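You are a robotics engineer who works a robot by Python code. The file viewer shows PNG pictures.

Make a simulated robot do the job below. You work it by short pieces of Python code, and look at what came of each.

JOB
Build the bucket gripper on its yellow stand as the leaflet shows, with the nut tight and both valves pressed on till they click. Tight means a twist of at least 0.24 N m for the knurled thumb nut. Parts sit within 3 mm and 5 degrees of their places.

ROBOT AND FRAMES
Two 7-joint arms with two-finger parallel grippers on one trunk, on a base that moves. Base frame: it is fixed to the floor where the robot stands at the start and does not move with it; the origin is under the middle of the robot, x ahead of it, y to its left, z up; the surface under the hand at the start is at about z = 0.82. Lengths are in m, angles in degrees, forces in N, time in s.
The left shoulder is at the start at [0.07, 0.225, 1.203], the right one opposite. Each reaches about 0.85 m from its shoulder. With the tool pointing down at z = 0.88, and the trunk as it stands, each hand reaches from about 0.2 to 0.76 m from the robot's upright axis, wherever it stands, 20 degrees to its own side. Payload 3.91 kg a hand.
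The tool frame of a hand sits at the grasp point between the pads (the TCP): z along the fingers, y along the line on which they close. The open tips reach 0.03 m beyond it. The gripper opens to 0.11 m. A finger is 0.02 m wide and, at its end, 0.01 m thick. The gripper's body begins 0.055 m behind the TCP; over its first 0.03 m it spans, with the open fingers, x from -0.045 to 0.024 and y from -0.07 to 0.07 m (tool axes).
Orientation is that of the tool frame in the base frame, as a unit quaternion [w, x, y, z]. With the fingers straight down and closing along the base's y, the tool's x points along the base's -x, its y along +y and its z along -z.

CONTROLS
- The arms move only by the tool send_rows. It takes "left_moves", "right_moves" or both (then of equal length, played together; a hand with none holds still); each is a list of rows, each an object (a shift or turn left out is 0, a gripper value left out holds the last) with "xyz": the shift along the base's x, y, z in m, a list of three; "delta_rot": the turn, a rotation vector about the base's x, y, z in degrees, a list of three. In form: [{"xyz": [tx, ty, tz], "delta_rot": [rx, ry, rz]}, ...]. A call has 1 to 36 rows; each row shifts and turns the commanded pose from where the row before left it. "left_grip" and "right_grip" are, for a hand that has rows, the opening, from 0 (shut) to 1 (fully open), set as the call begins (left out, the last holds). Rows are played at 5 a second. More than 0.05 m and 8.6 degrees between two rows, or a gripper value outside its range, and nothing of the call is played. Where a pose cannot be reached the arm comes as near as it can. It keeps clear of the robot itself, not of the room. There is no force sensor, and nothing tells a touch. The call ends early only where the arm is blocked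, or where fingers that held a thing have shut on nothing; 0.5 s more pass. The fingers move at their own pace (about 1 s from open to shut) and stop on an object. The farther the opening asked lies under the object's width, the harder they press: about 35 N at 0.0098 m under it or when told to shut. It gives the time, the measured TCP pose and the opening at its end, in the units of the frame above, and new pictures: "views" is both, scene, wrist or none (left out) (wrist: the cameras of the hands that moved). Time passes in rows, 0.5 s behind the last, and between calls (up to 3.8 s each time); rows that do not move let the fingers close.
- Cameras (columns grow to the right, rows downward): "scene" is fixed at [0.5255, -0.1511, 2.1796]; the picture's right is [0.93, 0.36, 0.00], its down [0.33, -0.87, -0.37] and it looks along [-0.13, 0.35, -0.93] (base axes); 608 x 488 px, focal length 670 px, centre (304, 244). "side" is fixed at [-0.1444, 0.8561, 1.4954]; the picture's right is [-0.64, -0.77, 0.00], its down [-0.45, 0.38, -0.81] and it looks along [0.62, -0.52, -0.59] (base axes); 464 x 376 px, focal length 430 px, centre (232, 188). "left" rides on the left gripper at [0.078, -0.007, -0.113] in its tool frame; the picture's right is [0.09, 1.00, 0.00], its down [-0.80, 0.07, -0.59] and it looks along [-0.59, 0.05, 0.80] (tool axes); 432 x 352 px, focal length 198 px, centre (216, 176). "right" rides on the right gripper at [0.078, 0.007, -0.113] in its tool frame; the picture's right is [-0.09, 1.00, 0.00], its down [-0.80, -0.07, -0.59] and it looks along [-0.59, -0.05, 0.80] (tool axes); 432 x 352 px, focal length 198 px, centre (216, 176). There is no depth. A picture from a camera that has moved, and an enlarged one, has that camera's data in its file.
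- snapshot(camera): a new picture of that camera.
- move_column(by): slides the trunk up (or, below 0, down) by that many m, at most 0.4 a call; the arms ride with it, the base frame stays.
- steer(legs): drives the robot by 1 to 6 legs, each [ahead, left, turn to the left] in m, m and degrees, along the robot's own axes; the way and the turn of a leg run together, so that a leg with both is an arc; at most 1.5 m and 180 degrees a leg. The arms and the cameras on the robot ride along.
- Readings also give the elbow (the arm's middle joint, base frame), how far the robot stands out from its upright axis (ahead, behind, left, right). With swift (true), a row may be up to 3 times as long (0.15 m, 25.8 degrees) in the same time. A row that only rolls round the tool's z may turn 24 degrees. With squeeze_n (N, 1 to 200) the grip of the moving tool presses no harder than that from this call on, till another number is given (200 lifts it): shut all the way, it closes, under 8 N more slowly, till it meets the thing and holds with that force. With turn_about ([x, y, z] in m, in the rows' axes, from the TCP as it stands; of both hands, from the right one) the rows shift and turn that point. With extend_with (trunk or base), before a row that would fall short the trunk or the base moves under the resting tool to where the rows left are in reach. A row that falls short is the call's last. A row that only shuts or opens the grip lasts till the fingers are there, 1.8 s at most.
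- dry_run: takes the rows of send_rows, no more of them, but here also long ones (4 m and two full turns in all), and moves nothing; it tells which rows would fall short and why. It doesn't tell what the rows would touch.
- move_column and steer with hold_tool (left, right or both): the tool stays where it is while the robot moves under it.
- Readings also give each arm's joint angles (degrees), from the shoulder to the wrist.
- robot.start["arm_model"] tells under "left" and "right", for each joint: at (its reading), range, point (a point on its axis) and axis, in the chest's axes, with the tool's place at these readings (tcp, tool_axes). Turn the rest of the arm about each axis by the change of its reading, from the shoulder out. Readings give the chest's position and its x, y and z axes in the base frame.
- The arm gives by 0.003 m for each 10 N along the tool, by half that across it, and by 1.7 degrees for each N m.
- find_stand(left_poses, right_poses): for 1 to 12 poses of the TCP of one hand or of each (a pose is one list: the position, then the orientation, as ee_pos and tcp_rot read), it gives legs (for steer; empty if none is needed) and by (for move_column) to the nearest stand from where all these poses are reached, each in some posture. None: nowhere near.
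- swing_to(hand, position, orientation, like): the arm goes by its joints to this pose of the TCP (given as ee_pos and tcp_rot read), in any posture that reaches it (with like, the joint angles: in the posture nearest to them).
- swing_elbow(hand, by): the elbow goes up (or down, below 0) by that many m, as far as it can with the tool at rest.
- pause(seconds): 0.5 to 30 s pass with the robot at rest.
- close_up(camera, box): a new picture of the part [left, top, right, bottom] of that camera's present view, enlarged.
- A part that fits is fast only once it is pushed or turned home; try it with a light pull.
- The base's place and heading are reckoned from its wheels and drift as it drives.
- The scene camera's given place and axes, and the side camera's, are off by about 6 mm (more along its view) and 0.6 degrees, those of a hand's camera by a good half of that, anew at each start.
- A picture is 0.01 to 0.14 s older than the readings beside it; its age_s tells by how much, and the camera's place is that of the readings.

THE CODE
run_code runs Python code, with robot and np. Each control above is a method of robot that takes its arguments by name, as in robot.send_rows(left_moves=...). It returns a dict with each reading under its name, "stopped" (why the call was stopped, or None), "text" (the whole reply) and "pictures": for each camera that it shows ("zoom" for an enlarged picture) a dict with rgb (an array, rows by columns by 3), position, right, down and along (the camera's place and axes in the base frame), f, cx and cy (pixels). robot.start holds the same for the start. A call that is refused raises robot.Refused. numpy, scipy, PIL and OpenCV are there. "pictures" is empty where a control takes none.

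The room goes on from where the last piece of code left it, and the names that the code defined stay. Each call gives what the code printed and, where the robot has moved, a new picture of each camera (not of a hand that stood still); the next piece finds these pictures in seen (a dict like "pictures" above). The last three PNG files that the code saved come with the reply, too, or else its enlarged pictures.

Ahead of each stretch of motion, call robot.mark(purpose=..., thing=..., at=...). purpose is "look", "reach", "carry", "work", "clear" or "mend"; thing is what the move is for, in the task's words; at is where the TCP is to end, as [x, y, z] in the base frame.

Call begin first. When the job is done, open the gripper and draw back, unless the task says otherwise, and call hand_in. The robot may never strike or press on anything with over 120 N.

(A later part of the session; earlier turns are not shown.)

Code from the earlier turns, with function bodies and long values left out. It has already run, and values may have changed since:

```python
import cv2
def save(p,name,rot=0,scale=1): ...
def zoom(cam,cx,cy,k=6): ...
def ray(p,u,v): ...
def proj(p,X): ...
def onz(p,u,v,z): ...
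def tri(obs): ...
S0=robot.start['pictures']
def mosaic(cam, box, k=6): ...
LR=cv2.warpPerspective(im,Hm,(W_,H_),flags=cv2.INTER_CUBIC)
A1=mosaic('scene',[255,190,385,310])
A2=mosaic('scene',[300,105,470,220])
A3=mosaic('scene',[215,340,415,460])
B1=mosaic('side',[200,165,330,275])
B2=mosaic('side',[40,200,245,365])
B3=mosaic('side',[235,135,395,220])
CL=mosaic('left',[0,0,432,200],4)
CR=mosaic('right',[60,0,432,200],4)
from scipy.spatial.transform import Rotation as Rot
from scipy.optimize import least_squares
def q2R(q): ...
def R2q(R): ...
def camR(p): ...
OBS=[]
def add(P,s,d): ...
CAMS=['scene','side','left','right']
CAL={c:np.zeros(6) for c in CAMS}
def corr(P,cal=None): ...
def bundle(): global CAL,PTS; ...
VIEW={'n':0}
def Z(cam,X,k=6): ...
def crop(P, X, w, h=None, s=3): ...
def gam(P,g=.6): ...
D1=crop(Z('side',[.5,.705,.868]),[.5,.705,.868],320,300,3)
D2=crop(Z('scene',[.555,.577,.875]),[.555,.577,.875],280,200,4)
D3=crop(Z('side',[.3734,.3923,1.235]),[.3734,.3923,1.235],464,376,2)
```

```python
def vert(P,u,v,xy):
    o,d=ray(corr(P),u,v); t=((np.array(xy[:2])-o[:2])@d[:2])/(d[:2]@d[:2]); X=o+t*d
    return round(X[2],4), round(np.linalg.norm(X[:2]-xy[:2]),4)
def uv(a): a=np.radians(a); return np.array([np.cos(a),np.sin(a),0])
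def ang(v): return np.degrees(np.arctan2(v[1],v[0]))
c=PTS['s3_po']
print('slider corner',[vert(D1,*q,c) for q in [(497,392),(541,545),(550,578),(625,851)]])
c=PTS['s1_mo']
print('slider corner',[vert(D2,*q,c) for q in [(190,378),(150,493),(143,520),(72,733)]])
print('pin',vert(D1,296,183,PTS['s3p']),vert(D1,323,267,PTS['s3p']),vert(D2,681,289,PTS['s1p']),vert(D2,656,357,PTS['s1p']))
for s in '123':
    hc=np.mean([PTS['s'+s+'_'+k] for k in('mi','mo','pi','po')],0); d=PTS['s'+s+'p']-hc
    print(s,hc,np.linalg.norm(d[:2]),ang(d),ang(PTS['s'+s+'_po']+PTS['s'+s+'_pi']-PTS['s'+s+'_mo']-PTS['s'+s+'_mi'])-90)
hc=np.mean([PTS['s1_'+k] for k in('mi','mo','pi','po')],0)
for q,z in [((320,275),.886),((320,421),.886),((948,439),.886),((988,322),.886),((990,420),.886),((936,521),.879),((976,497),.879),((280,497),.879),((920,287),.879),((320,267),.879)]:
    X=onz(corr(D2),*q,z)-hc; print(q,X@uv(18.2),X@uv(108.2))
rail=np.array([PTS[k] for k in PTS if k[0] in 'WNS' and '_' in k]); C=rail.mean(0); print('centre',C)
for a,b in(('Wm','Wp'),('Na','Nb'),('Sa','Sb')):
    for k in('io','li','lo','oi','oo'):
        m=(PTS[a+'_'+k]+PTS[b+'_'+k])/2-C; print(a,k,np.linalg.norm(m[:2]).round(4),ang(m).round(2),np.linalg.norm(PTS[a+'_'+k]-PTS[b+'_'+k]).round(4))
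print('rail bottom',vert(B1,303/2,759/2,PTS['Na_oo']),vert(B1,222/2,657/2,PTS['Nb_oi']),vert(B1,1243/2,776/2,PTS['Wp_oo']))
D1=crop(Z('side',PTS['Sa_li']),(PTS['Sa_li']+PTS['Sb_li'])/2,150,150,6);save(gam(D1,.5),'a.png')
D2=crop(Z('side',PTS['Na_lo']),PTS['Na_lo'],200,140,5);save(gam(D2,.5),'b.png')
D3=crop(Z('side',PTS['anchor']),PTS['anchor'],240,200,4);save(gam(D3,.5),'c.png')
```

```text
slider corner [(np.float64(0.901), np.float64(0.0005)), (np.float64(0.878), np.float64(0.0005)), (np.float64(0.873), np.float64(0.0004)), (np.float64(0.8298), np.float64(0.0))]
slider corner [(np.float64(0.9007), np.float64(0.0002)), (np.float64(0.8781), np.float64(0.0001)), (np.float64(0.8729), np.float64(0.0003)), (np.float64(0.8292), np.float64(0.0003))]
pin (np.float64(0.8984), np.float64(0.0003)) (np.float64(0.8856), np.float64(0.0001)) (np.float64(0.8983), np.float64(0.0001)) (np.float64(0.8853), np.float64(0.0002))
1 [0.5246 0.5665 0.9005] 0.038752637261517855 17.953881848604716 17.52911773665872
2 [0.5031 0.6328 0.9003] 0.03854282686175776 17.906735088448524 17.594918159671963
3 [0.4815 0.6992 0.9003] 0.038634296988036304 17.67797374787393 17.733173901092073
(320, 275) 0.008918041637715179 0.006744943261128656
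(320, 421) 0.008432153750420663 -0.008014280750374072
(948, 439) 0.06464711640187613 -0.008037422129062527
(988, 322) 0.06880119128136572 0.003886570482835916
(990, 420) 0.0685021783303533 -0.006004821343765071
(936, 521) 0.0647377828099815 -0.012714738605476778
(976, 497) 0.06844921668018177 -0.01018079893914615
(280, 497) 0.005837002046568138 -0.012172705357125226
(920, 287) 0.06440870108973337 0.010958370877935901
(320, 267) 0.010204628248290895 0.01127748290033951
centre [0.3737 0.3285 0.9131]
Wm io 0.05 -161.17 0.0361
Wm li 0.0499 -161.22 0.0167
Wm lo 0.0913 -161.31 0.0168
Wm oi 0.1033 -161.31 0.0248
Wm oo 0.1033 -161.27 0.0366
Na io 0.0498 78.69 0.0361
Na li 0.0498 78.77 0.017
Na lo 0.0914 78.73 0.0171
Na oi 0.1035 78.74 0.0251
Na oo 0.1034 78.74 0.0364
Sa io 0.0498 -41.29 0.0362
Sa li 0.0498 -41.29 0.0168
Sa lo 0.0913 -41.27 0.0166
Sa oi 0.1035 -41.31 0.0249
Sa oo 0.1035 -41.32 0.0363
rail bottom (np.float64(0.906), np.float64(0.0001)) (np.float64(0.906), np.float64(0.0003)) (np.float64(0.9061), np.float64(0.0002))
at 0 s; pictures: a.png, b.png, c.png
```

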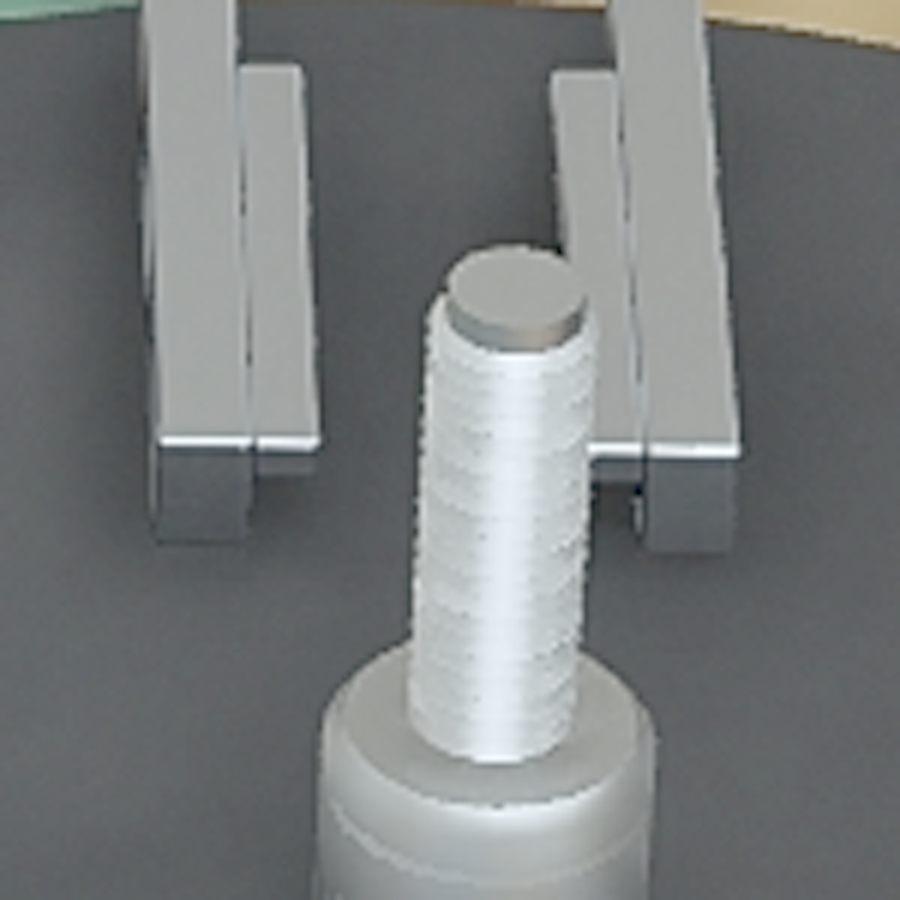

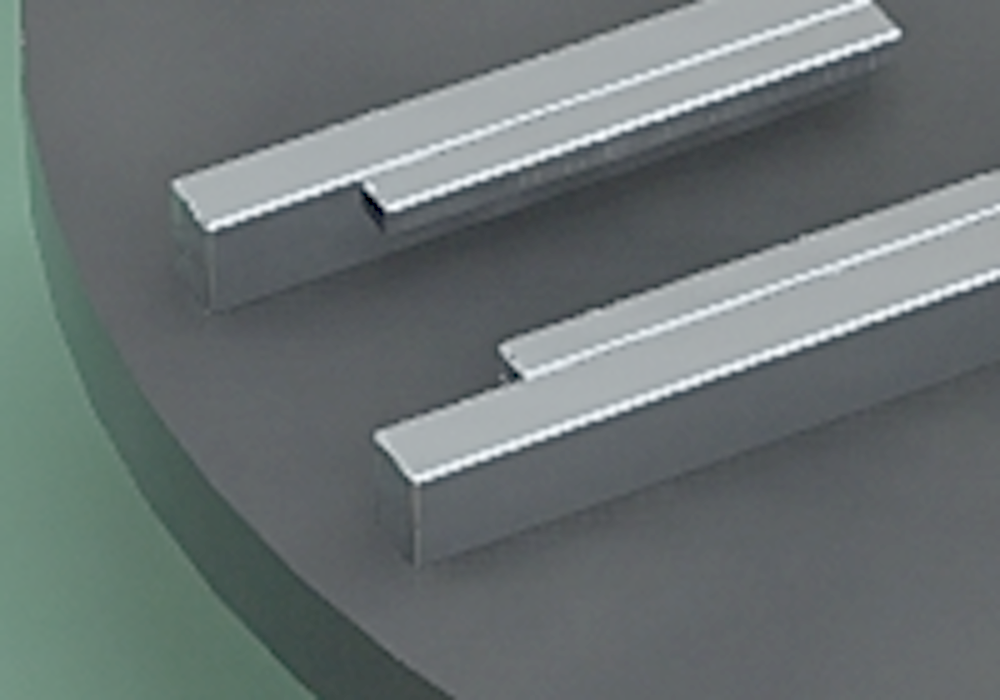

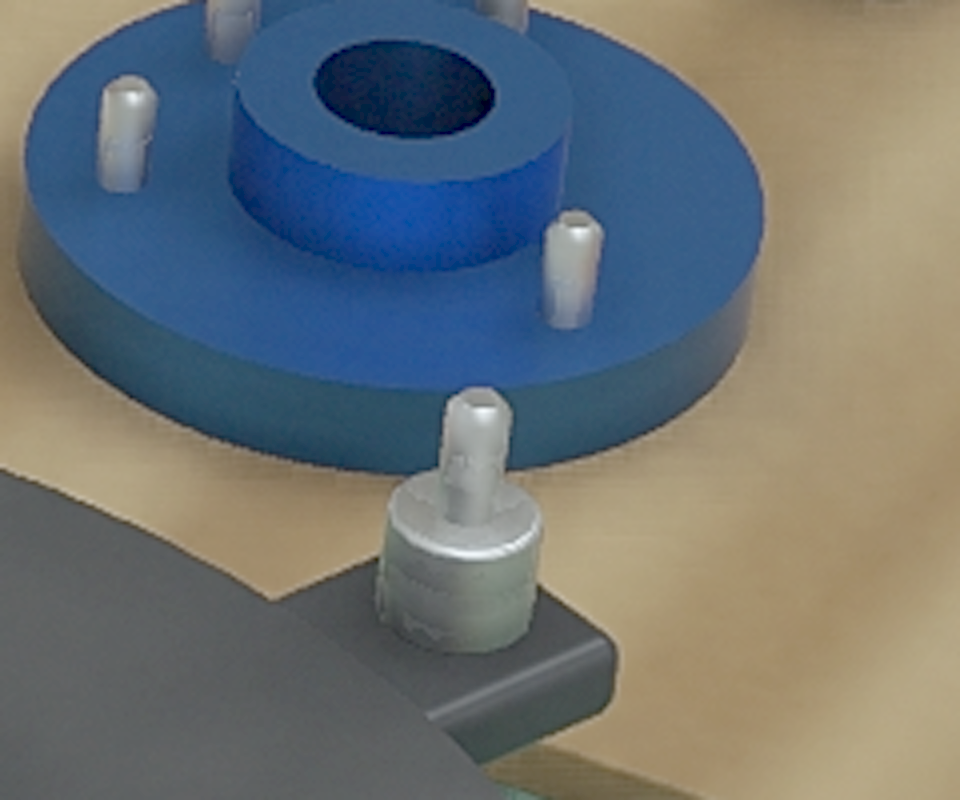

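```python
def vert(P,u,v,xy):
    o,d=ray(corr(P),u,v); t=((np.array(xy[:2])-o[:2])@d[:2])/(d[:2]@d[:2]); X=o+t*d
    return float(round(X[2],4)), float(round(np.linalg.norm(X[:2]-xy[:2]),4))
print('rail',vert(D1,158,440,PTS['Sb_io']),vert(D1,156,541,PTS['Sb_io']),'lip',vert(D1,319,441,PTS['Sb_li']),vert(D1,317,474,PTS['Sb_li']))
print('rail',vert(D2,415,478,PTS['Na_oo']),vert(D2,418,566,PTS['Na_oo']),'lip',vert(D2,386,208,PTS['Nb_lo']),vert(D2,386,233,PTS['Nb_lo']))
print('anchor',vert(D3,479,397,PTS['anchor']),vert(D3,466,510,PTS['anchor']),vert(D3,455,607,PTS['anchor']))
print('hub',vert(D3,405,88,PTS['hub']),vert(D3,395,180,PTS['hub']),vert(D3,575,218,PTS['h1']),vert(D3,567,314,PTS['h1']))
print('boss',vert(D1,517,287,C),vert(D1,491,715,C))
print('disc r',[np.linalg.norm((onz(corr(A1),u/1.5,v/1.5,.9056)-C)[:2]).round(4) for u,v in[(87,535),(580,91),(1070,545)]])
# own kinematics
AM=robot.start['arm_model']
def fk(hand,q,chest=(0.0039,0.0035,1.2024)):
    m=AM[hand]; R=np.eye(3); t=np.zeros(3); pts=[]
    for i in range(7):
        a=np.array(m['axis'][i]);a/=np.linalg.norm(a);p=np.array(m['point'][i])
        pts.append(R@p+t)
        Ri=cv2.Rodrigues(a*np.radians(q[i]-m['at'][i]))[0]
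        t=t+R@(p-Ri@p); R=R@Ri
    Cx=np.array(robot.start['chest axes']).T
    return Cx@(R@np.array(m['tcp'])+t)+chest, Cx@R@np.array(m['tool_axes']).T, np.array(pts)@Cx.T+chest
def Rz(a): return Rot.from_euler('z',a,degrees=True).as_matrix()
RD=np.diag([-1.,1,-1])
def Ry_(yaw): return Rz(yaw)@RD
def ik(hand,p,R,q0,chest=(0.0039,0.0035,1.2024),w=2e-5):
    rg=np.array(AM[hand]['range']); q0=np.clip(q0,rg[:,0]+.01,rg[:,1]-.01)
    def f(q):
        X,Rq,_=fk(hand,q,chest)
        return np.concatenate([X-p,.2*cv2.Rodrigues(Rq@R.T)[0].ravel(),w*(q-q0)])
    s=least_squares(f,q0,bounds=(rg[:,0],rg[:,1])); return s.x,np.linalg.norm(s.fun[:6])
print(fk('left',robot.start['left_joint angles']))
print(fk('right',robot.start['right_joint angles']))
for nm,p,y in [('s1',[.5246,.5665,.91],17.9),('s3',[.4815,.6992,.91],17.9),('W',C+.18*uv(198.7)+[0,0,.03],18.7),('N',C+.18*uv(78.7)+[0,0,.03],-101.3),('S',C+.18*uv(-41.3)+[0,0,.03],138.7)]:
    for dy in(0,180,-180):
        d=np.array(p)-robot.start['left_ee_pos']
        r=robot.dry_run(left_moves=[{'xyz':d.tolist(),'delta_rot':[0,0,(y+dy)/2]},{'delta_rot':[0,0,(y+dy)/2]}])
        print(nm,y+dy,r['text'])
print(r)
```

```text
rail (0.9133, 0.0002) (0.9054, 0.0001) lip (0.9136, 0.0002) (0.911, 0.0002)
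rail (0.9134, 0.0001) (0.9054, 0.0003) lip (0.913, 0.0002) (0.9107, 0.0002)
anchor (0.9299, 0.0001) (0.9167, 0.0) (0.9052, 0.0002)
hub (0.8527, 0.0001) (0.8402, 0.0003) (0.853, 0.0001) (0.8402, 0.0005)
boss (0.9617, 0.0001) (0.9301, 0.0001)
disc r [np.float64(0.1112), np.float64(0.1113), np.float64(0.1114)]
(array([0.3701, 0.392 , 1.2267]), array([[-1.    , -0.0012,  0.0041],
       [-0.0013,  1.    ,  0.0001],
       [-0.0041,  0.0001, -1.    ]]), array([[0.0702, 0.1561, 1.2026],
       [0.0702, 0.2261, 1.2025],
       [0.0639, 0.2757, 1.2774],
       [0.0688, 0.3892, 1.4552],
       [0.3488, 0.3321, 1.457 ],
       [0.3694, 0.3919, 1.4167],
       [0.3696, 0.392 , 1.3617]]))
(array([0.4316, 0.0872, 1.1443]), array([[-1.    , -0.0009,  0.0035],
       [-0.0008,  1.    ,  0.0007],
       [-0.0035,  0.0007, -1.    ]]), array([[ 0.0702, -0.1539,  1.2026],
       [ 0.0702, -0.2239,  1.2026],
       [ 0.1182, -0.2116,  1.2777],
       [ 0.2379, -0.1663,  1.4454],
       [ 0.3671,  0.0779,  1.3725],
       [ 0.431 ,  0.0871,  1.3343],
       [ 0.4312,  0.0871,  1.2793]]))
s1 17.9 every row is in reach
s1 197.9 left hand would fall short: row 1, 2 (row 1: joint 1, 7 at its end (1 is at the shoulder); short by 0.06 m and 15.0 degrees; another posture of the arm reaches the last pose; with extend_with the robot looks for a place from which the rows are in reach)
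s1 -162.1 every row is in reach
s3 17.9 left hand would fall short: row 1, 2 (row 1: joint 1 at its end (1 is at the shoulder); short by 0.016 m and 0.0 degrees; another posture of the arm reaches the last pose; with extend_with the robot looks for a place from which the rows are in reach)
s3 197.9 left hand would fall short: row 1, 2 (row 1: joint 1, 7 at its end (1 is at the shoulder); short by 0.044 m and 9.0 degrees; another posture of the arm reaches the last pose; with extend_with the robot looks for a place from which the rows are in reach)
s3 -162.1 left hand would fall short: row 1, 2 (row 1: joint 1 at its end (1 is at the shoulder); short by 0.014 m and 3.0 degrees; another posture of the arm reaches the last pose; with extend_with the robot looks for a place from which the rows are in reach)
W 18.7 left hand would fall short: row 1, 2 (row 1: joint 4, 5 at its end (1 is at the shoulder); short by 0.154 m and 5.0 degrees; the last pose is in reach with the trunk moved by 0.15 m; with extend_with the robot looks for a place from which the rows are in reach)
W 198.7 left hand would fall short: row 1, 2 (row 1: joint 5, 7 at its end (1 is at the shoulder); short by 0.213 m and 60.0 degrees; the last pose is in reach with the trunk moved by 0.15 m; with extend_with the robot looks for a place from which the rows are in reach)
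W -161.3 left hand would fall short: row 1, 2 (row 1: joint 4, 5 at its end (1 is at the shoulder); short by 0.152 m and 34.0 degrees; the last pose is in reach with the trunk moved by 0.15 m; with extend_with the robot looks for a place from which the rows are in reach)
N -101.3 every row is in reach
N 78.7 left hand would fall short: row 2 (row 2: joint 5, 7 at its end (1 is at the shoulder); short by 0.0 m and 6.0 degrees; another posture of the arm reaches the last pose; with extend_with the robot looks for a place from which the rows are in reach)
N -281.3 every row is in reach
S 138.7 left hand would fall short: row 1, 2 (row 1: joint 5, 7 at its end (1 is at the shoulder); short by 0.175 m and 33.0 degrees; another posture of the arm reaches the last pose; with extend_with the robot looks for a place from which the rows are in reach)
S 318.7 left hand would fall short: row 1, 2 (row 1: joint 5, 7 at its end (1 is at the shoulder); short by 0.26 m and 114.0 degrees; another posture of the arm reaches the last pose; with extend_with the robot looks for a place from which the rows are in reach)
S -41.30000000000001 every row is in reach
{'stopped': None, 'text': 'every row is in reach', 'every row is in reach': '', 'pictures': {}}
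at 0 s; pictures: scene, side
```

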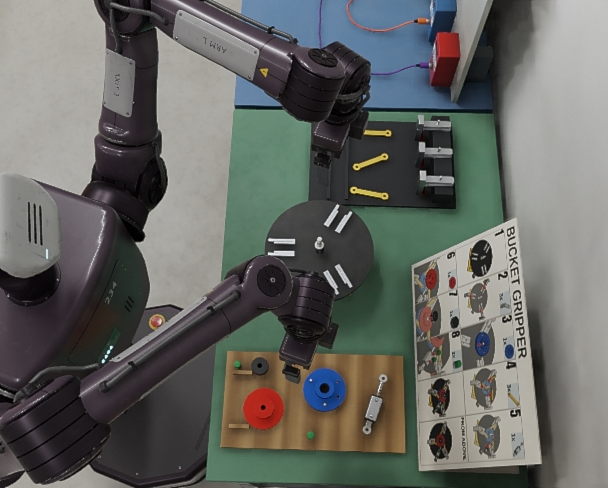

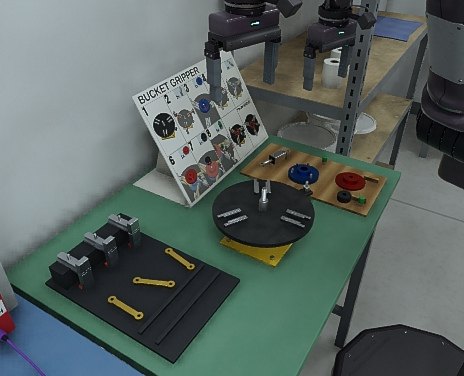

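```python
import time
rng=np.random.default_rng(0)
def ikm(hand,p,R,q0,h):
    chest=(0.0039,0.0035,1.2024+h)
    rg=np.array(AM[hand]['range']); q0=np.clip(q0,rg[:,0]+.01,rg[:,1]-.01)
    def f(q):
        X,Rq,_=fk(hand,q,chest)
        m=np.minimum(q-rg[:,0],rg[:,1]-q)
        return np.concatenate([X-p,.2*cv2.Rodrigues(Rq@R.T)[0].ravel(),.003*np.exp(-m/20)])
    s=least_squares(f,q0,bounds=(rg[:,0],rg[:,1]),max_nfev=60); return s.x,np.linalg.norm(s.fun[:6])
t0=time.time()
Lp=[('s1',[.5246,.5665,.91],17.9),('s3',[.4815,.6992,.91],17.9),('W',C+.18*uv(198.7)+[0,0,.03],18.7),('N',C+.18*uv(78.7)+[0,0,.03],-101.3),('S',C+.18*uv(-41.3)+[0,0,.03],-41.3),('l3',[.384,.67,.86],17)]
Rp=[('hub',[.476,.077,.872],0),('cyl',[.578,.07,.86],90),('v1',[.297,.063,.865],0),('C',C+[0,0,.035],0),('Chigh',C+[0,0,.1],0)]
for h in(.1,.16,.22):
    print('h',h)
    for hand,PP in(('left',Lp),('right',Rp)):
        for nm,p,y in PP:
            q,e=ikm(hand,np.array(p),Ry_(y),np.array([50,20,0,70,0,50,0.]),h)
            print(' ',hand,nm,q.round(0),round(e,4),fk(hand,q,(0.0039,0.0035,1.2024+h))[2][3])
print(time.time()-t0)
```

```text
h 0.1
  left s1 [ 36.  26.  35.  49. -40. -94.  15.] 0.0 [0.2397 0.3701 1.1   ]
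  left s3 [ 52.  42.  28.  17.  -0. -80. -31.] 0.0002 [0.251  0.4341 1.1822]
  left W [ -36.   44.  -21.  144.   84. -110.  -20.] 0.0114 [-0.0446  0.4309  1.1146]
  left N [-44. 118.   4.  93. -45.  17.  12.] 0.0 [0.1832 0.4906 1.3904]
  left S [  99.   36. -122.   90.  -63.    7.  103.] 0.0 [0.3218 0.3882 1.3321]
  left l3 [  72.   69. -111.   44.  -57.   22.   89.] 0.0 [0.1872 0.4993 1.2564]
  right hub [ 21. -15. -35.  72.   7. -97.  31.] 0.0 [ 0.1873 -0.1372  1.0396]
  right cyl [ 49. -18. -23.  30. -32. -79. -30.] 0.0001 [ 0.2941 -0.1213  1.1302]
  right v1 [   1.    3.  -56.  104.   12. -102.   44.] 0.0 [ 0.0858 -0.223   1.0024]
  right C [ 21. -23. -61.  74. -13. -86.  77.] 0.0857 [ 0.1762 -0.0905  1.0549]
  right Chigh [ 22. -23. -65.  82.   4. -95.  63.] 0.0968 [ 0.1794 -0.09    1.0566]
h 0.16
  left s1 [ 35.  28.  28.  40. -31. -83.  10.] 0.0 [0.2348 0.3768 1.1609]
  left s3 [ 52.  42.  28.   7.   0. -68. -31.] 0.0139 [0.2515 0.4346 1.2437]
  left W [-46.  10.  -7. 138.  57. -92. -26.] 0.0001 [-0.1293  0.2757  1.143 ]
  left N [-59. 124.   4.  89. -30.  18.  18.] 0.0001 [0.2261 0.4735 1.4329]
  left S [  89.   35. -118.   83.  -61.    2.   98.] 0.0 [0.3271 0.3816 1.3464]
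  left l3 [ 21.  36.  45.  38. -33. -76.  -6.] 0.0 [0.1667 0.4121 1.1468]
  right hub [ 29. -12. -32.  54. -48. -82.  82.] 0.0 [ 0.2278 -0.1489  1.1178]
  right cyl [ 52. -23. -21.  12.  -8. -67. -52.] 0.0039 [ 0.296  -0.0999  1.2076]
  right v1 [ -1.   2. -53.  95.   8. -92.  46.] 0.0 [ 0.0747 -0.2202  1.062 ]
  right C [ 25. -23. -60.  63. -29. -76.  93.] 0.0786 [ 0.1932 -0.0906  1.1228]
  right Chigh [ 21. -23. -62.  74. -11. -87.  76.] 0.0864 [ 0.1757 -0.0904  1.1147]
h 0.22
  left s1 [ 40.  26.  27.  25.  -0. -72. -19.] 0.0001 [0.2556 0.3654 1.2311]
  left s3 [ 46.  40.  31.   7.   0. -59. -31.] 0.0339 [0.2442 0.4262 1.2806]
  left W [-42. -10.   1. 127.  54. -81. -43.] 0.0002 [-0.1123  0.1719  1.1897]
  left N [  68.   71. -104.   75.  -54.    1.   -5.] 0.0 [0.176  0.5034 1.3737]
  left S [  74.   33. -108.   74.  -61.   -5.   90.] 0.0 [0.3205 0.3741 1.3458]
  left l3 [ 31.  36.  44.  17.  -0. -63. -38.] 0.0003 [0.2034 0.4146 1.2297]
  right hub [ 34. -12. -41.  40. -39. -69.  77.] 0.0001 [ 0.2431 -0.1473  1.1888]
  right cyl [ 48. -23. -21.   8.  -2. -56. -58.] 0.0268 [ 0.287  -0.1001  1.2551]
  right v1 [ -1.   2. -51.  84.  -3. -82.  54.] 0.0001 [ 0.0789 -0.2162  1.1222]
  right C [ 28. -23. -63.  53. -31. -66.  98.] 0.0774 [ 0.2032 -0.0901  1.1885]
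  right Chigh [ 25. -23. -60.  64. -28. -77.  92.] 0.079 [ 0.1914 -0.0906  1.1819]
1.3925721645355225
at 0 s; pictures: none, as the robot has not moved
```

```python
def axes_at(hand,q):
    m=AM[hand]; R=np.eye(3); t=np.zeros(3); out=[]
    for i in range(7):
        a=np.array(m['axis'][i]);a/=np.linalg.norm(a);p=np.array(m['point'][i])
        out.append(np.concatenate([R@p+t,R@a]))
        Ri=cv2.Rodrigues(a*np.radians(q[i]-m['at'][i]))[0]
        t=t+R@(p-Ri@p); R=R@Ri
    return np.array(out),R@np.array(m['tcp'])+t,R@np.array(m['tool_axes']).T
for hand in('left','right'):
    o=axes_at(hand,np.zeros(7)); print(o[0].round(3),o[1].round(3),o[2].round(2),sep='\n')
def branches(hand,p,R,h,n=25):
    rg=np.array(AM[hand]['range']); S=[]
    for i in range(n):
        q,e=ikm(hand,np.array(p),R,rng.uniform(rg[:,0],rg[:,1]),h)
        if e<.001 and not any(np.abs(q-s).max()<12 for s in S): S.append(q)
    return S
for h in(0,.12):
    print('h',h)
    for hand,PP in(('left',Lp),('right',Rp)):
        for nm,p,y in PP:
            print(hand,nm,[q.round(0).astype(int).tolist() for q in branches(hand,p,Ry_(y),h)])
```

```text
[[ 0.066  0.153  0.001  0.    -1.    -0.002]
 [ 0.066  0.223  0.001  1.    -0.     0.003]
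 [ 0.067  0.223 -0.089 -0.003 -0.002  1.   ]
 [ 0.087  0.223 -0.299 -0.    -1.    -0.002]
 [ 0.068  0.224 -0.584  1.    -0.     0.003]
 [ 0.068  0.224 -0.659  0.    -1.    -0.002]
 [ 0.068  0.224 -0.714 -0.003 -0.002  1.   ]]
[ 0.069  0.224 -0.849]
[[-1.  0.  0.]
 [ 0.  1.  0.]
 [-0.  0. -1.]]
[[ 0.066 -0.157  0.     0.    -1.    -0.002]
 [ 0.066 -0.227 -0.    -1.     0.    -0.003]
 [ 0.067 -0.227 -0.09   0.003  0.002 -1.   ]
 [ 0.087 -0.227 -0.3   -0.    -1.    -0.002]
 [ 0.068 -0.226 -0.585 -1.     0.    -0.003]
 [ 0.068 -0.226 -0.66  -0.    -1.    -0.002]
 [ 0.069 -0.226 -0.715  0.003  0.002 -1.   ]]
[ 0.069 -0.226 -0.85 ]
[[-1.  0.  0.]
 [ 0.  1.  0.]
 [-0.  0. -1.]]
h 0
left s1 [[103, 20, 124, 51, 66, 33, -147], [-60, 137, 6, 61, -38, 46, 132], [37, 25, 28, 66, 1, -109, -19], [103, 53, -129, 47, -73, 25, 103]]
left s3 [[51, 44, 33, 32, -32, -96, -3], [53, 40, 22, 33, 32, -96, -59]]
left W []
left N [[-22, 122, -5, 99, -56, 24, 10], [135, 81, -140, 93, -84, 6, -2], [122, 3, 123, 99, 51, 26, 66]]
left S [[-60, 147, 47, 98, -62, 22, 109], [116, 36, -127, 97, -67, 19, 106]]
left l3 [[97, 77, -120, 54, -72, 15, 86], [-50, 118, -7, 66, -37, 38, 114], [23, 29, 49, 70, 0, -106, -38], [119, 42, 141, 68, 24, 41, 160]]
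right hub [[115, -17, -139, 80, -36, 32, -168], [92, -5, -107, 70, -75, 8, 165], [27, -14, -40, 82, 20, -112, 23]]
right cyl [[42, -21, -22, 54, -2, -100, -59], [93, -21, -133, 35, -63, 36, 64], [54, -21, -10, 36, -62, -94, -5]]
right v1 [[109, -7, -119, 111, -55, 7, -154]]
right C []
right Chigh []
h 0.12
left s1 [[39, 22, 24, 47, 37, -90, -51], [81, 47, -121, 33, -62, 27, 103], [36, 28, 33, 46, -39, -90, 16]]
left s3 []
left W [[-15, 82, -20, 144, -74, -32, 158], [-43, 32, -15, 144, 74, -102, -21]]
left N [[-49, 119, 4, 92, -41, 17, 13], [12, 8, 41, 95, -7, -109, -137], [91, 79, -113, 87, -68, 1, -3], [100, 5, 124, 90, 55, 10, 74]]
left S [[96, 36, -121, 88, -62, 5, 101], [14, 2, -6, 95, 12, -109, -47]]
left l3 [[27, 27, 46, 49, 34, -85, -68], [68, 66, -111, 40, -54, 24, 90], [20, 30, 51, 51, -24, -86, -16], [68, 39, 118, 28, 68, 3, -145], [33, 28, 47, 42, 50, -80, -85]]
right hub [[21, -14, -32, 69, -8, -94, 43], [73, -8, -104, 53, -71, -6, 152]]
right cyl [[48, -19, -23, 26, -23, -76, -38]]
right v1 [[0, 3, -56, 101, 13, -99, 43], [90, -11, -129, 97, -51, -5, -163]]
right C []
right Chigh []
at 0 s; pictures: none, as the robot has not moved
```

```python
Cz=np.array([C[0],C[1],0])
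poses=[('s1',[.5246,.5665,.91],17.9),('s1up',[.5246,.5665,.99],17.9),('s2',[.503,.633,.91],17.9),('s3',[.4815,.6992,.91],17.9),
('W0',Cz+.178*uv(198.7)+[0,0,.945],18.7),('W1',Cz+.123*uv(198.7)+[0,0,.943],18.7),('W1up',Cz+.123*uv(198.7)+[0,0,.98],18.7),
('N0',Cz+.178*uv(78.7)+[0,0,.945],-101.3),('S0',Cz+.178*uv(-41.3)+[0,0,.945],138.7),('S0up',Cz+.178*uv(-41.3)+[0,0,1.0],138.7),
('l3',[.384,.67,.86],17),('l2',[.403,.596,.86],42),('l1',[.425,.519,.86],8),('hub',[.476,.077,.872],0),('cyl',[.578,.07,.865],90),('v1',[.297,.063,.865],0),('v1up',[.297,.063,.98],0),('v2',[.48,-.015,.865],0),('red',[.3755,.0014,.865],0),('C',Cz+[0,0,.95],0),('Cup',Cz+[0,0,1.015],0)]
for fam,q0 in(('A',[20,20,20,80,0,-90,0]),('C',[85,40,-120,80,-60,5,60])):
  for nm,p,y in poses:
    s=''
    for h in(.06,.1,.14,.18,.22):
        qq=np.array(q0,float); qq[6]+=y*.8
        q,e=ikm('left',np.array(p),Ry_(y),qq,h)
        s+=(' '.join('%d'%a for a in q) if e<.001 else 'X %.3f'%e).ljust(33)+'|'
    print(fam,nm.ljust(5),s)
```

```text
A s1    34 23 29 60 0 -101 -18           |36 26 34 49 -40 -93 15           |33 25 31 47 -20 -88 0            |35 25 28 39 -12 -81 -7           |40 25 27 25 0 -71 -18            |
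A s1up  38 25 27 66 0 -111 -18           |36 23 28 64 0 -106 -19           |34 23 29 60 -1 -101 -17          |36 26 34 49 -40 -93 15           |35 27 30 43 -34 -86 12           |
A s2    41 35 36 41 -41 -94 10           |39 33 33 39 -28 -89 0            |39 31 31 34 -2 -83 -23           |45 33 28 19 0 -73 -25            |X 0.011                          |
A s3    47 40 30 30 0 -89 -30            |51 42 27 17 0 -79 -31            |X 0.008                          |X 0.020                          |X 0.034                          |
A W0    X 0.041                          |X 0.012                          |-46 15 -7 141 56 -96 -20         |-44 4 -5 134 56 -89 -30          |-41 -9 0 127 54 -82 -42          |
A W1    X 0.012                          |-35 9 3 141 32 -108 -9           |-35 9 0 135 41 -102 -16          |-34 5 0 128 47 -96 -25           |-32 -2 1 121 50 -88 -34          |
A W1up  X 0.044                          |X 0.010                          |-35 9 3 140 32 -108 -10          |-35 9 0 134 42 -101 -17          |-34 5 0 128 47 -95 -25           |
A N0    X 0.011                          |12 8 39 97 -4 -112 -137          |11 6 41 93 -8 -106 -134          |10 6 43 87 -16 -100 -128         |10 7 45 80 -33 -93 -114          |
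A S0    X 0.011                          |15 3 -6 96 12 -112 132           |13 3 -8 92 19 -106 128           |12 2 -9 87 26 -100 121           |12 0 -8 80 28 -93 118            |
A S0up  X 0.039                          |X 0.019                          |16 2 -6 98 10 -114 134           |14 3 -8 94 16 -108 130           |13 3 -9 89 23 -102 124           |
A l3    22 28 54 61 -24 -97 -17          |20 31 52 51 -37 -88 -4           |20 32 49 45 -28 -81 -11          |23 30 47 37 -3 -75 -33           |31 36 44 16 0 -63 -37            |
A l2    16 17 45 77 0 -101 -6            |16 17 47 71 -8 -95 0             |15 21 48 61 -37 -87 26           |15 21 45 55 -22 -81 14           |18 21 43 46 -7 -74 2             |
A l1    12 11 36 87 5 -104 -35           |11 10 35 81 12 -98 -41           |13 12 44 73 -34 -91 -2           |11 13 39 67 -25 -84 -8           |12 20 33 55 -36 -73 5            |
A hub   13 -1 -25 94 15 -107 10          |11 -1 -26 89 20 -101 5           |10 -2 -24 84 17 -95 6            |13 -1 -15 74 -39 -87 54          |18 2 -22 64 -45 -76 66           |
A cyl   30 -8 -18 67 16 -99 94           |30 -7 -11 60 -21 -92 125         |33 -5 -13 51 -28 -84 133         |35 -5 -17 42 -26 -76 133         |39 -7 -19 29 -18 -67 126         |
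A v1    -11 13 -38 124 9 -106 31         |-12 14 -39 118 14 -100 27        |-13 13 -40 112 20 -93 22         |-15 11 -34 106 0 -87 35          |-9 13 -32 97 -33 -79 67          |
A v1up  X 0.035                          |X 0.014                          |-10 11 -37 128 6 -112 33         |-12 13 -38 123 9 -105 31         |-12 14 -39 117 15 -99 27         |
A v2    19 -7 -35 83 21 -104 15          |17 -8 -33 78 17 -98 17           |17 -9 -25 71 -19 -91 46          |25 -5 -29 58 -48 -79 76          |30 -4 -38 48 -45 -68 79          |
A red   3 1 -40 105 12 -108 29           |2 2 -41 100 16 -101 25           |1 1 -40 94 17 -95 23             |0 0 -34 88 -8 -88 43             |7 2 -35 77 -39 -79 74            |
A C     X 0.022                          |X 0.002                          |-9 3 12 117 16 -109 -27          |-11 3 9 111 25 -102 -33          |-10 2 7 105 35 -96 -42           |
A Cup   X 0.055                          |X 0.035                          |X 0.015                          |-8 2 13 120 12 -113 -24          |-10 3 11 115 19 -106 -29         |
C s1    92 51 -123 42 -67 24 103         |84 48 -121 36 -63 25 102         |77 44 -122 29 -58 29 104         |71 38 -131 20 -48 39 111         |63 33 -144 12 -29 50 130         |
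C s1up  106 53 -131 47 -75 25 102        |99 53 -127 45 -71 24 102         |92 51 -123 42 -67 24 103         |84 48 -121 36 -63 25 102         |77 44 -122 29 -58 29 104         |
C s2    86 47 -133 23 -65 39 94          |80 44 -136 19 -56 45 100         |72 41 -142 15 -43 51 112         |X 0.003                          |X 0.014                          |
C s3    X 0.009                          |X 0.010                          |X 0.014                          |X 0.022                          |X 0.035                          |
C W0    X 0.034                          |X 0.012                          |42 85 -83 141 -64 -33 156        |16 81 -63 134 -58 -37 148        |10 77 -63 127 -51 -40 140        |
C W1    95 87 -111 143 -80 -12 164       |81 85 -107 139 -72 -19 159       |65 82 -100 133 -65 -25 154       |49 79 -90 127 -59 -29 149        |34 75 -80 121 -54 -32 142        |
C W1up  X 0.012                          |94 87 -111 143 -79 -13 163       |80 84 -106 138 -72 -20 159       |64 82 -99 133 -65 -25 154        |48 78 -89 127 -59 -29 148        |
C N0    108 81 -121 91 -77 2 -2          |96 80 -115 89 -71 1 -2           |86 78 -111 85 -64 0 -3           |76 75 -107 81 -59 0 -4           |67 71 -103 76 -54 1 -5           |
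C S0    X 0.011                          |15 3 -6 96 12 -112 132           |13 3 -8 92 19 -106 128           |12 2 -9 87 26 -100 121           |12 0 -8 80 28 -93 118            |
C S0up  X 0.148                          |X 0.019                          |16 2 -6 98 10 -114 134           |14 3 -8 94 16 -108 130           |13 3 -9 89 23 -102 124           |
C l3    81 73 -113 49 -62 18 87          |71 68 -111 43 -57 21 89          |64 62 -111 35 -50 26 91          |58 54 -119 25 -40 35 100         |48 46 -136 12 -14 48 126         |
C l2    83 76 -110 67 -63 8 124          |73 73 -106 62 -58 10 124         |64 68 -103 56 -53 11 124         |57 62 -100 47 -49 13 123         |53 54 -103 36 -44 19 124         |
C l1    86 74 -112 79 -63 3 103          |76 71 -108 74 -58 3 102          |68 67 -104 68 -54 4 101          |61 62 -102 61 -50 5 100          |55 56 -100 52 -46 7 98           |
C hub   88 20 -112 87 -67 0 157          |82 19 -110 82 -65 -4 153         |75 17 -109 76 -63 -7 148         |68 16 -106 69 -61 -11 143        |62 13 -102 60 -59 -14 135        |
C cyl   30 -8 -18 67 16 -99 94           |30 -7 -11 60 -21 -92 125         |33 -5 -13 51 -28 -84 133         |35 -5 -17 42 -26 -76 133         |39 -7 -19 29 -18 -67 126         |
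C v1    X 0.015                          |56 28 -91 111 -83 -33 171        |57 27 -99 106 -74 -34 166        |49 27 -95 99 -69 -38 157         |39 26 -89 92 -64 -44 144         |
C v1up  X 0.046                          |X 0.036                          |X 0.025                          |X 0.013                          |59 27 -95 111 -81 -32 171        |
C v2    84 4 -108 73 -70 0 159           |77 3 -107 67 -68 -4 155          |71 1 -105 60 -67 -8 149          |64 0 -101 51 -65 -12 141         |42 -2 -58 40 -60 -50 104         |
C red   73 14 -97 97 -80 -16 171         |70 13 -101 92 -75 -19 168        |64 12 -100 86 -72 -23 161        |57 12 -97 79 -68 -28 154         |49 11 -92 71 -65 -34 143         |
C C     112 73 -125 120 -75 -1 134       |100 73 -120 117 -70 -6 132       |89 71 -115 113 -65 -10 129       |78 69 -110 108 -61 -13 126       |69 66 -106 102 -56 -15 122       |
C Cup   131 73 -133 123 -81 7 136        |119 74 -128 121 -77 1 135        |107 73 -123 119 -73 -3 133       |96 72 -118 115 -68 -7 131        |85 70 -113 111 -64 -11 128       |
at 0 s; pictures: none, as the robot has not moved
```

```python
S_side=dict(S0['side'],cam='side');S_scene=dict(S0['scene'],cam='scene')
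o1,d1=ray(corr(CR),162,585);o2,d2=ray(corr(S_side),351,100)
t=np.linalg.solve(np.stack([d1[:2],-d2[:2]],1),o2[:2]-o1[:2]);print('post',o1+t[0]*d1,o2+t[1]*d2)
for a,b in(((516,218),(132,96)),((412,265),(190,206)),((419,471),(268,137))):
    print('leaflet',tri([(corr(S_scene),*a),(corr(S_side),*b)]))
from scipy.interpolate import CubicSpline,PchipInterpolator
CMD={h:[np.array(robot.start[h+'_ee_pos']),Ry_(0)] for h in('left','right')}
YAW={'left':0.,'right':0.}
def yaw_of(R): return ang(R[:,1])-90
def plan(hand,wps,v=.035,w=7.5,ease=True,n=None):
    # wps: list of (xyz,yaw); smooth (monotone) curve through them
    P=np.array([list(CMD[hand][0])+[YAW[hand]]]+[list(p)+[y] for p,y in wps],float)
    d=np.maximum(np.linalg.norm(np.diff(P[:,:3],axis=0),axis=1)/v,np.abs(np.diff(P[:,3]))/w)+1e-6
    s=np.concatenate([[0],np.cumsum(np.sqrt(d))])
    F=PchipInterpolator(s,P)(np.linspace(0,s[-1],600))
    dd=np.maximum(np.linalg.norm(np.diff(F[:,:3],axis=0),axis=1)/v,np.abs(np.diff(F[:,3]))/w)+1e-9
    T=np.concatenate([[0],np.cumsum(dd)])
    if n is None: n=max(1,int(np.ceil(T[-1]+(1.4 if ease and T[-1]>1.5 else 0))))
    wt=np.ones(n)
    if ease and n>=4: wt[0]=.5;wt[-1]=.35;wt[-2]=.75
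    elif ease and n==3: wt[0]=.7;wt[-1]=.5
    tt=np.concatenate([[0],np.cumsum(wt)])/wt.sum()*T[-1]
    G=np.stack([np.interp(tt,T,F[:,i]) for i in range(4)],1)
    D=np.diff(G,axis=0)
    return [{'xyz':x[:3].tolist(),'delta_rot':[0,0,float(x[3])]} for x in D],G
LOG=[]
def report(r,hand='left'):
    global LAST
    LAST=r
    p=np.array(r[hand+'_ee_pos']);R=q2R(r[hand+'_tcp_rot'])
    e=np.degrees(Rot.from_matrix(R@Ry_(YAW[hand]).T).as_rotvec())
    print('t',r['t'],'stop',r['stopped'],'pos',p,'err mm',((p-CMD[hand][0])*1000).round(1),'rot err',e.round(2),'open',r[hand+'_opening'],'q',r[hand+'_joint angles'],'chest',r['chest position'],'base',r['robot x, y, heading'])
    LOG.append((r['t'],hand,CMD[hand][0].copy(),YAW[hand],p,R))
def go(wps,hand='left',grip=None,dry=False,pre=0,post=0,v=.035,w=7.5,ease=True,n=None,**kw):
    rows,G=plan(hand,wps,v,w,ease,n)
    rows=[{'xyz':[0,0,0]}]*pre+rows+[{'xyz':[0,0,0]}]*post
    t=robot.dry_run(**{hand+'_moves':rows})['text']
    if dry or (t!='every row is in reach' and 'extend_with' not in kw):
        print('DRY',len(rows),t)
        if not dry: raise RuntimeError('not moved')
        return G
    a={hand+'_moves':rows}
    if grip is not None: a[hand+'_grip']=min(1,grip/.11)
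    r=robot.send_rows(**a,**kw); VIEW['n']+=1
    CMD[hand][0]=G[-1,:3].copy();YAW[hand]=G[-1,3]
    report(r,hand)
    if r['stopped']: print(r['text']); raise RuntimeError('stopped')
    return r
def grip(wd,hand='left',**kw):
    r=robot.send_rows(**{hand+'_moves':[{'xyz':[0,0,0]}],hand+'_grip':wd/.11},**kw);VIEW['n']+=1;report(r,hand);return r
for p,y in(([.33,-.25,1.1],-45),([.3,-.28,1.08],-45),([.3,-.28,1.05],-30),([.3,-.28,1.0],-30)):
    go([(p,y)],'right',dry=True)
```

```text
post [0.4078 0.0168 1.1462] [0.4078 0.0168 1.0593]
leaflet (array([0.7042, 0.4382, 1.0861]), [np.float64(0.0007418520873299268), np.float64(0.0007418520873298814)])
leaflet (array([0.5639, 0.3925, 0.8289]), [np.float64(0.001022763238909618), np.float64(0.0010227632389095687)])
leaflet (array([ 0.6975, -0.0039,  0.8259]), [np.float64(0.00085617486235058), np.float64(0.0008561748623507027)])
DRY 12 every row is in reach
DRY 13 right hand would fall short: row 12, 13 (row 12: joint 1, 5 at its end (1 is at the shoulder); short by 0.006 m and 1.0 degrees; another posture of the arm reaches the last pose; with extend_with the robot looks for a place from which the rows are in reach)
DRY 13 right hand would fall short: row 12, 13 (row 12: joint 1, 3, 4, 7 at its end (1 is at the shoulder); short by 0.019 m and 1.0 degrees; the last pose is in reach with the trunk moved by 0.1 m; with extend_with the robot looks for a place from which the rows are in reach)
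DRY 14 right hand would fall short: row 13, 14 (row 13: joint 3, 4, 7 at its end (1 is at the shoulder); short by 0.014 m and 1.0 degrees; the last pose is in reach with the trunk moved by 0.05 m; with extend_with the robot looks for a place from which the rows are in reach)
at 0 s; pictures: scene, side
```

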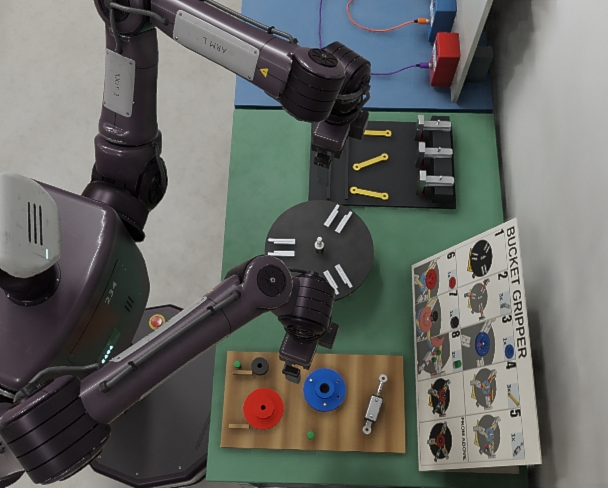

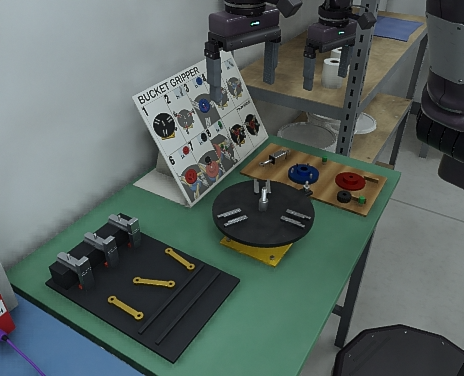

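```python
o3,d3=ray(corr(CL),40,437)
for (oa,da) in((o1,d1),(o2,d2)):
    t=np.linalg.solve(np.stack([d3[:2],-da[:2]],1),oa[:2]-o3[:2]);print('post',o3+t[0]*d3,oa+t[1]*da)
print(ang(d1),ang(d2),ang(d3))
z1=zoom('side',350,90,2);z1['cam']='side';save(z1,'a.png',0,2)
z2=zoom('right',100,190,2);z2['cam']='right';save(z2,'b.png',0,2)
```

```text
post [ 0.5127 -0.1392  0.8117] [ 0.5127 -0.1392  0.9243]
post [ 0.5164 -0.148   0.8029] [ 0.5164 -0.148   0.974 ]
-56.07289855438438 -56.617946506443836 -67.52970522492198
at 0 s; pictures: a.png, b.png
```

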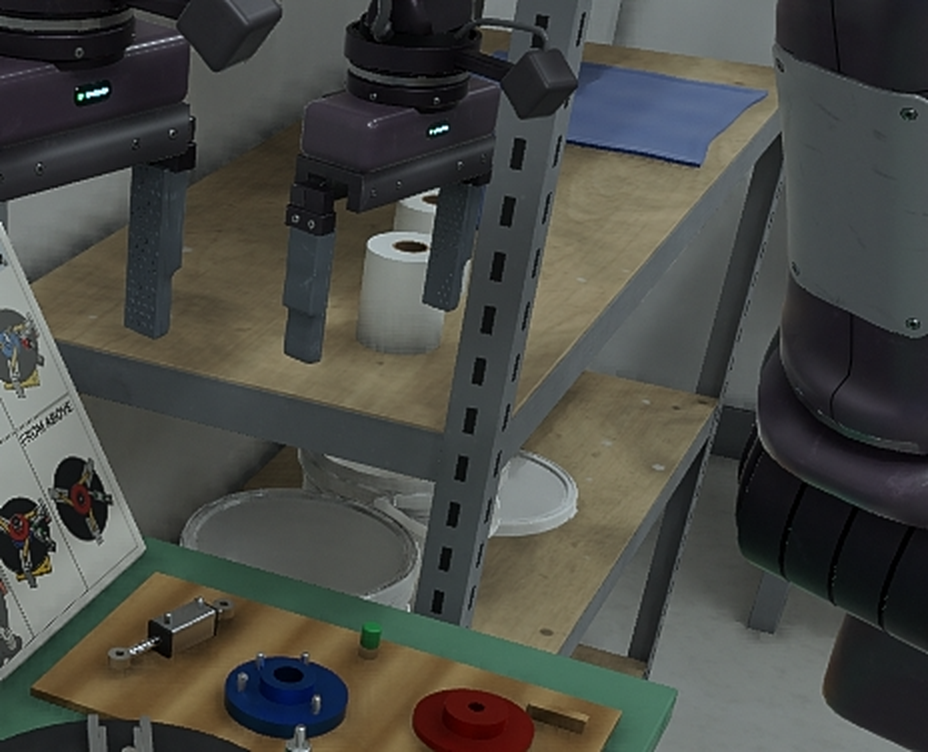

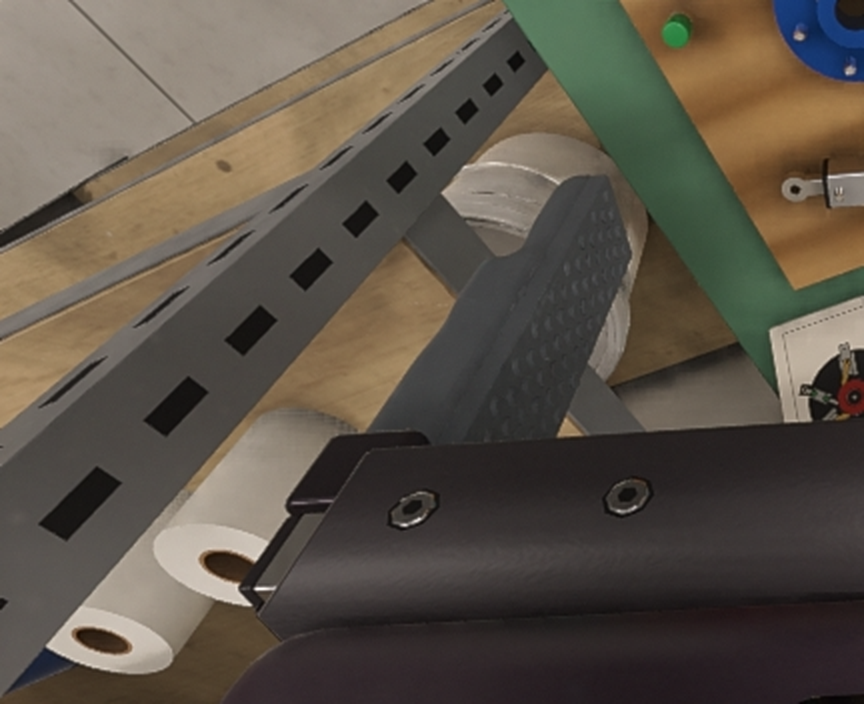

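```python
def column(by,**kw):
    r=robot.move_column(by=by,**kw);VIEW['n']+=1
    for h in CMD:
        if kw.get('hold_tool') not in(h,'both'): CMD[h][0]=CMD[h][0]+[0,0,by]
    report(r);return r
robot.mark(purpose='clear',thing='right hand out of the work area',at=[.32,-.25,1.13])
go([([.36,-.08,1.14],-22),([.32,-.25,1.13],-45)],'right',v=.045)
HC={s:np.mean([PTS['s'+s+'_'+k] for k in('mi','mo','pi','po')],0) for s in '123'}
p=HC['3']-.015*uv(17.8);p[2]=.965
robot.mark(purpose='reach',thing='jaw slider',at=p.tolist())
column(.07)
q,e=ikm('left',p,Ry_(17.8),np.array([45,40,30,35,0,-95,-30.]),.07);print(q,e)
r=robot.swing_to(hand='left',position=p.tolist(),orientation=R2q(Ry_(17.8)),like=q.tolist());VIEW['n']+=1
CMD['left'][0]=p.copy();YAW['left']=17.8
report(r);print(r['text'])
```

```text
DRY 10 right hand would fall short: row 10 (row 10: joint 1, 5 at its end (1 is at the shoulder); short by 0.005 m and 1.0 degrees; another posture of the arm reaches the last pose; with extend_with the robot looks for a place from which the rows are in reach)
Traceback (most recent call last):
  File "code16", line 8, in <module>
    go([([.36,-.08,1.14],-22),([.32,-.25,1.13],-45)],'right',v=.045)
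    ~~^^^^^^^^^^^^^^^^^^^^^^^^^^^^^^^^^^^^^^^^^^^^^^^^^^^^^^^^^^^^^^
  File "code14", line 41, in go
    if not dry: raise RuntimeError('not moved')
                ^^^^^^^^^^^^^^^^^^^^^^^^^^^^^^^
RuntimeError: not moved
at 0 s; pictures: scene, side
```

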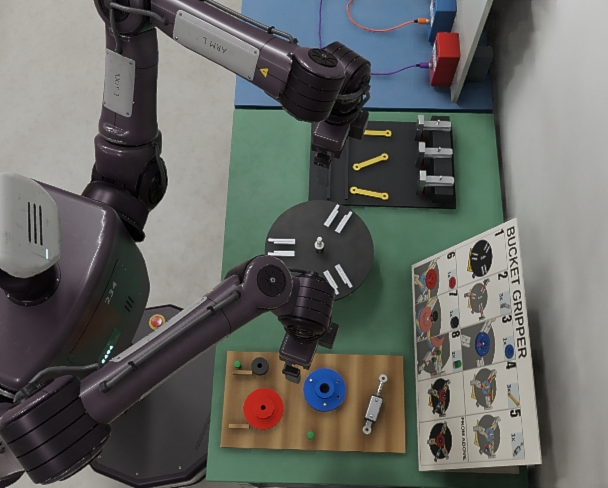

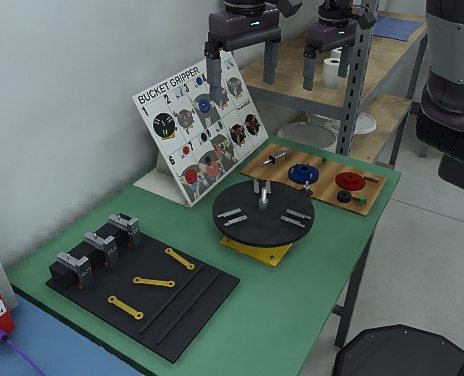

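```python
robot.mark(purpose='clear',thing='right hand out of the work area',at=[.33,-.25,1.1])
go([([.33,-.25,1.1],-45)],'right')
HC={s:np.mean([PTS['s'+s+'_'+k] for k in('mi','mo','pi','po')],0) for s in '123'}
p=HC['3']-.015*uv(17.8);p[2]=.965
robot.mark(purpose='reach',thing='jaw slider',at=p.tolist())
column(.07)
q,e=ikm('left',p,Ry_(17.8),np.array([45,40,30,35,0,-95,-30.]),.07);print(q,e)
r=robot.swing_to(hand='left',position=p.tolist(),orientation=R2q(Ry_(17.8)),like=q.tolist());VIEW['n']+=1
CMD['left'][0]=p.copy();YAW['left']=17.8
report(r);print(r['text'])
```

```text
t 3.5 stop None pos [ 0.328  -0.2521  1.1006] err mm [-2.  -2.1  0.6] rot err [-0.32  0.13  0.08] open 0.11 q [163.7, 58.5, -134.2, 135.5, -84.1, 39.0, -160.3] chest [0.0042, -0.0007, 1.2029] base [0.0013, 0.0002, 0.1]
t 4.9 stop None pos [0.3746 0.3924 1.2966] err mm [1.2 0.1 0. ] rot err [-0.11  0.    0.  ] open 0.1099 q [4.6, 146.6, 7.2, 103.8, -83.9, 57.5, 108.6] chest [0.0042, 0.0011, 1.2718] base [0.0013, 0.0002, 0.1]
[ 42.1823  38.433   34.6142  45.0832  -0.8599 -99.5963 -31.1976] 2.4303876713927575e-05
t 10.3 stop None pos [0.4662 0.696  0.9653] err mm [-1.   1.4  0.3] rot err [-0.05  0.34  0.15] open 0.1099 q [41.9, 38.3, 32.7, 45.8, 8.0, -100.2, -38.6] chest [0.0041, 0.0018, 1.2747] base [0.0013, 0.0002, 0.1]
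t: 10.3
left_ee_pos: [0.4662, 0.696, 0.9653]
left_tcp_rot: [-0.003, -0.156, 0.988, 0.0]
left_opening: 0.1099
left_joint angles: [41.9, 38.3, 32.7, 45.8, 8.0, -100.2, -38.6]
left_elbow: [0.2366, 0.4179, 1.1145]
right_ee_pos: [0.3283, -0.2515, 1.1716]
right_tcp_rot: [0.0, 0.382, 0.924, -0.004]
right_opening: 0.11
right_joint angles: [164.0, 58.5, -134.4, 135.7, -83.9, 39.1, -160.2]
right_elbow: [0.1298, -0.4755, 1.4348]
trunk travel left (down, up): [-0.768, 0.172]
robot x, y, heading: [0.0013, 0.0002, 0.1]
stands out: [0.519, 0.265, 0.765, 0.546]
chest position: [0.0041, 0.0018, 1.2747]
chest axes: [[1.0, 0.0, -0.0032], [0.0, 1.0, -0.0011], [0.0032, 0.0011, 1.0]]
at 10 s; pictures: scene, right, left, side
```

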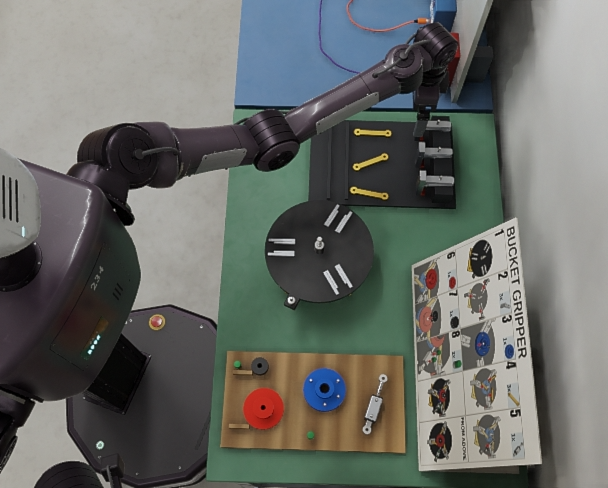

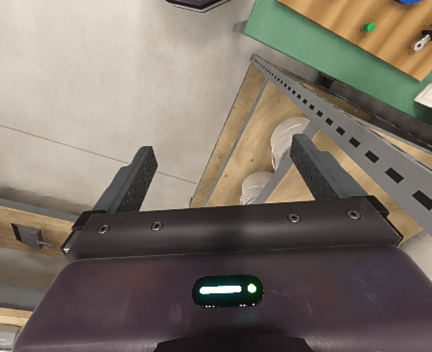

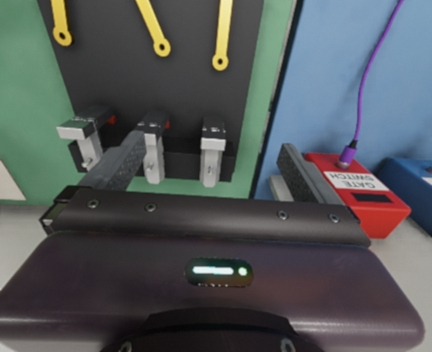

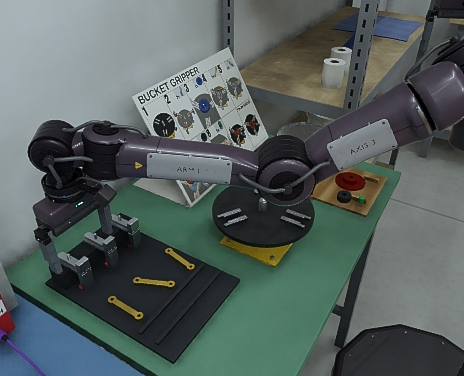

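```python
def LM(box=(40,0,400,200),k=4):
    P=mosaic('left',list(box),k);P['cam']='left';P['view']='left%d'%VIEW['n'];P['cmd']=(CMD['left'][0].copy(),YAW['left'])
    P['tool']=(np.array(LAST['left_ee_pos']),q2R(LAST['left_tcp_rot']))
    return P
def marks(P,pts,col=(255,0,255),r=4,im=None,raw=False):
    im=P['rgb'].copy() if im is None else im
    for X in pts:
        u,v=proj(P if raw else corr(P),np.array(X))
        if abs(u)<1e4 and abs(v)<1e4: cv2.circle(im,(int((u-.5)*16),int((v-.5)*16)),r*16,col,1,cv2.LINE_AA,4)
    return im
E1=LM((40,0,330,200),6)
save(marks(E1,PTS.values()),'a.png')
E2=Z('side',[.467,.695,.95]);save(gam(E2),'b.png',0,2)
E3=Z('scene',[.467,.695,.93]);save(gam(E3),'c.png',0,1.5)
```

```text
at 10 s; pictures: a.png, b.png, c.png
```

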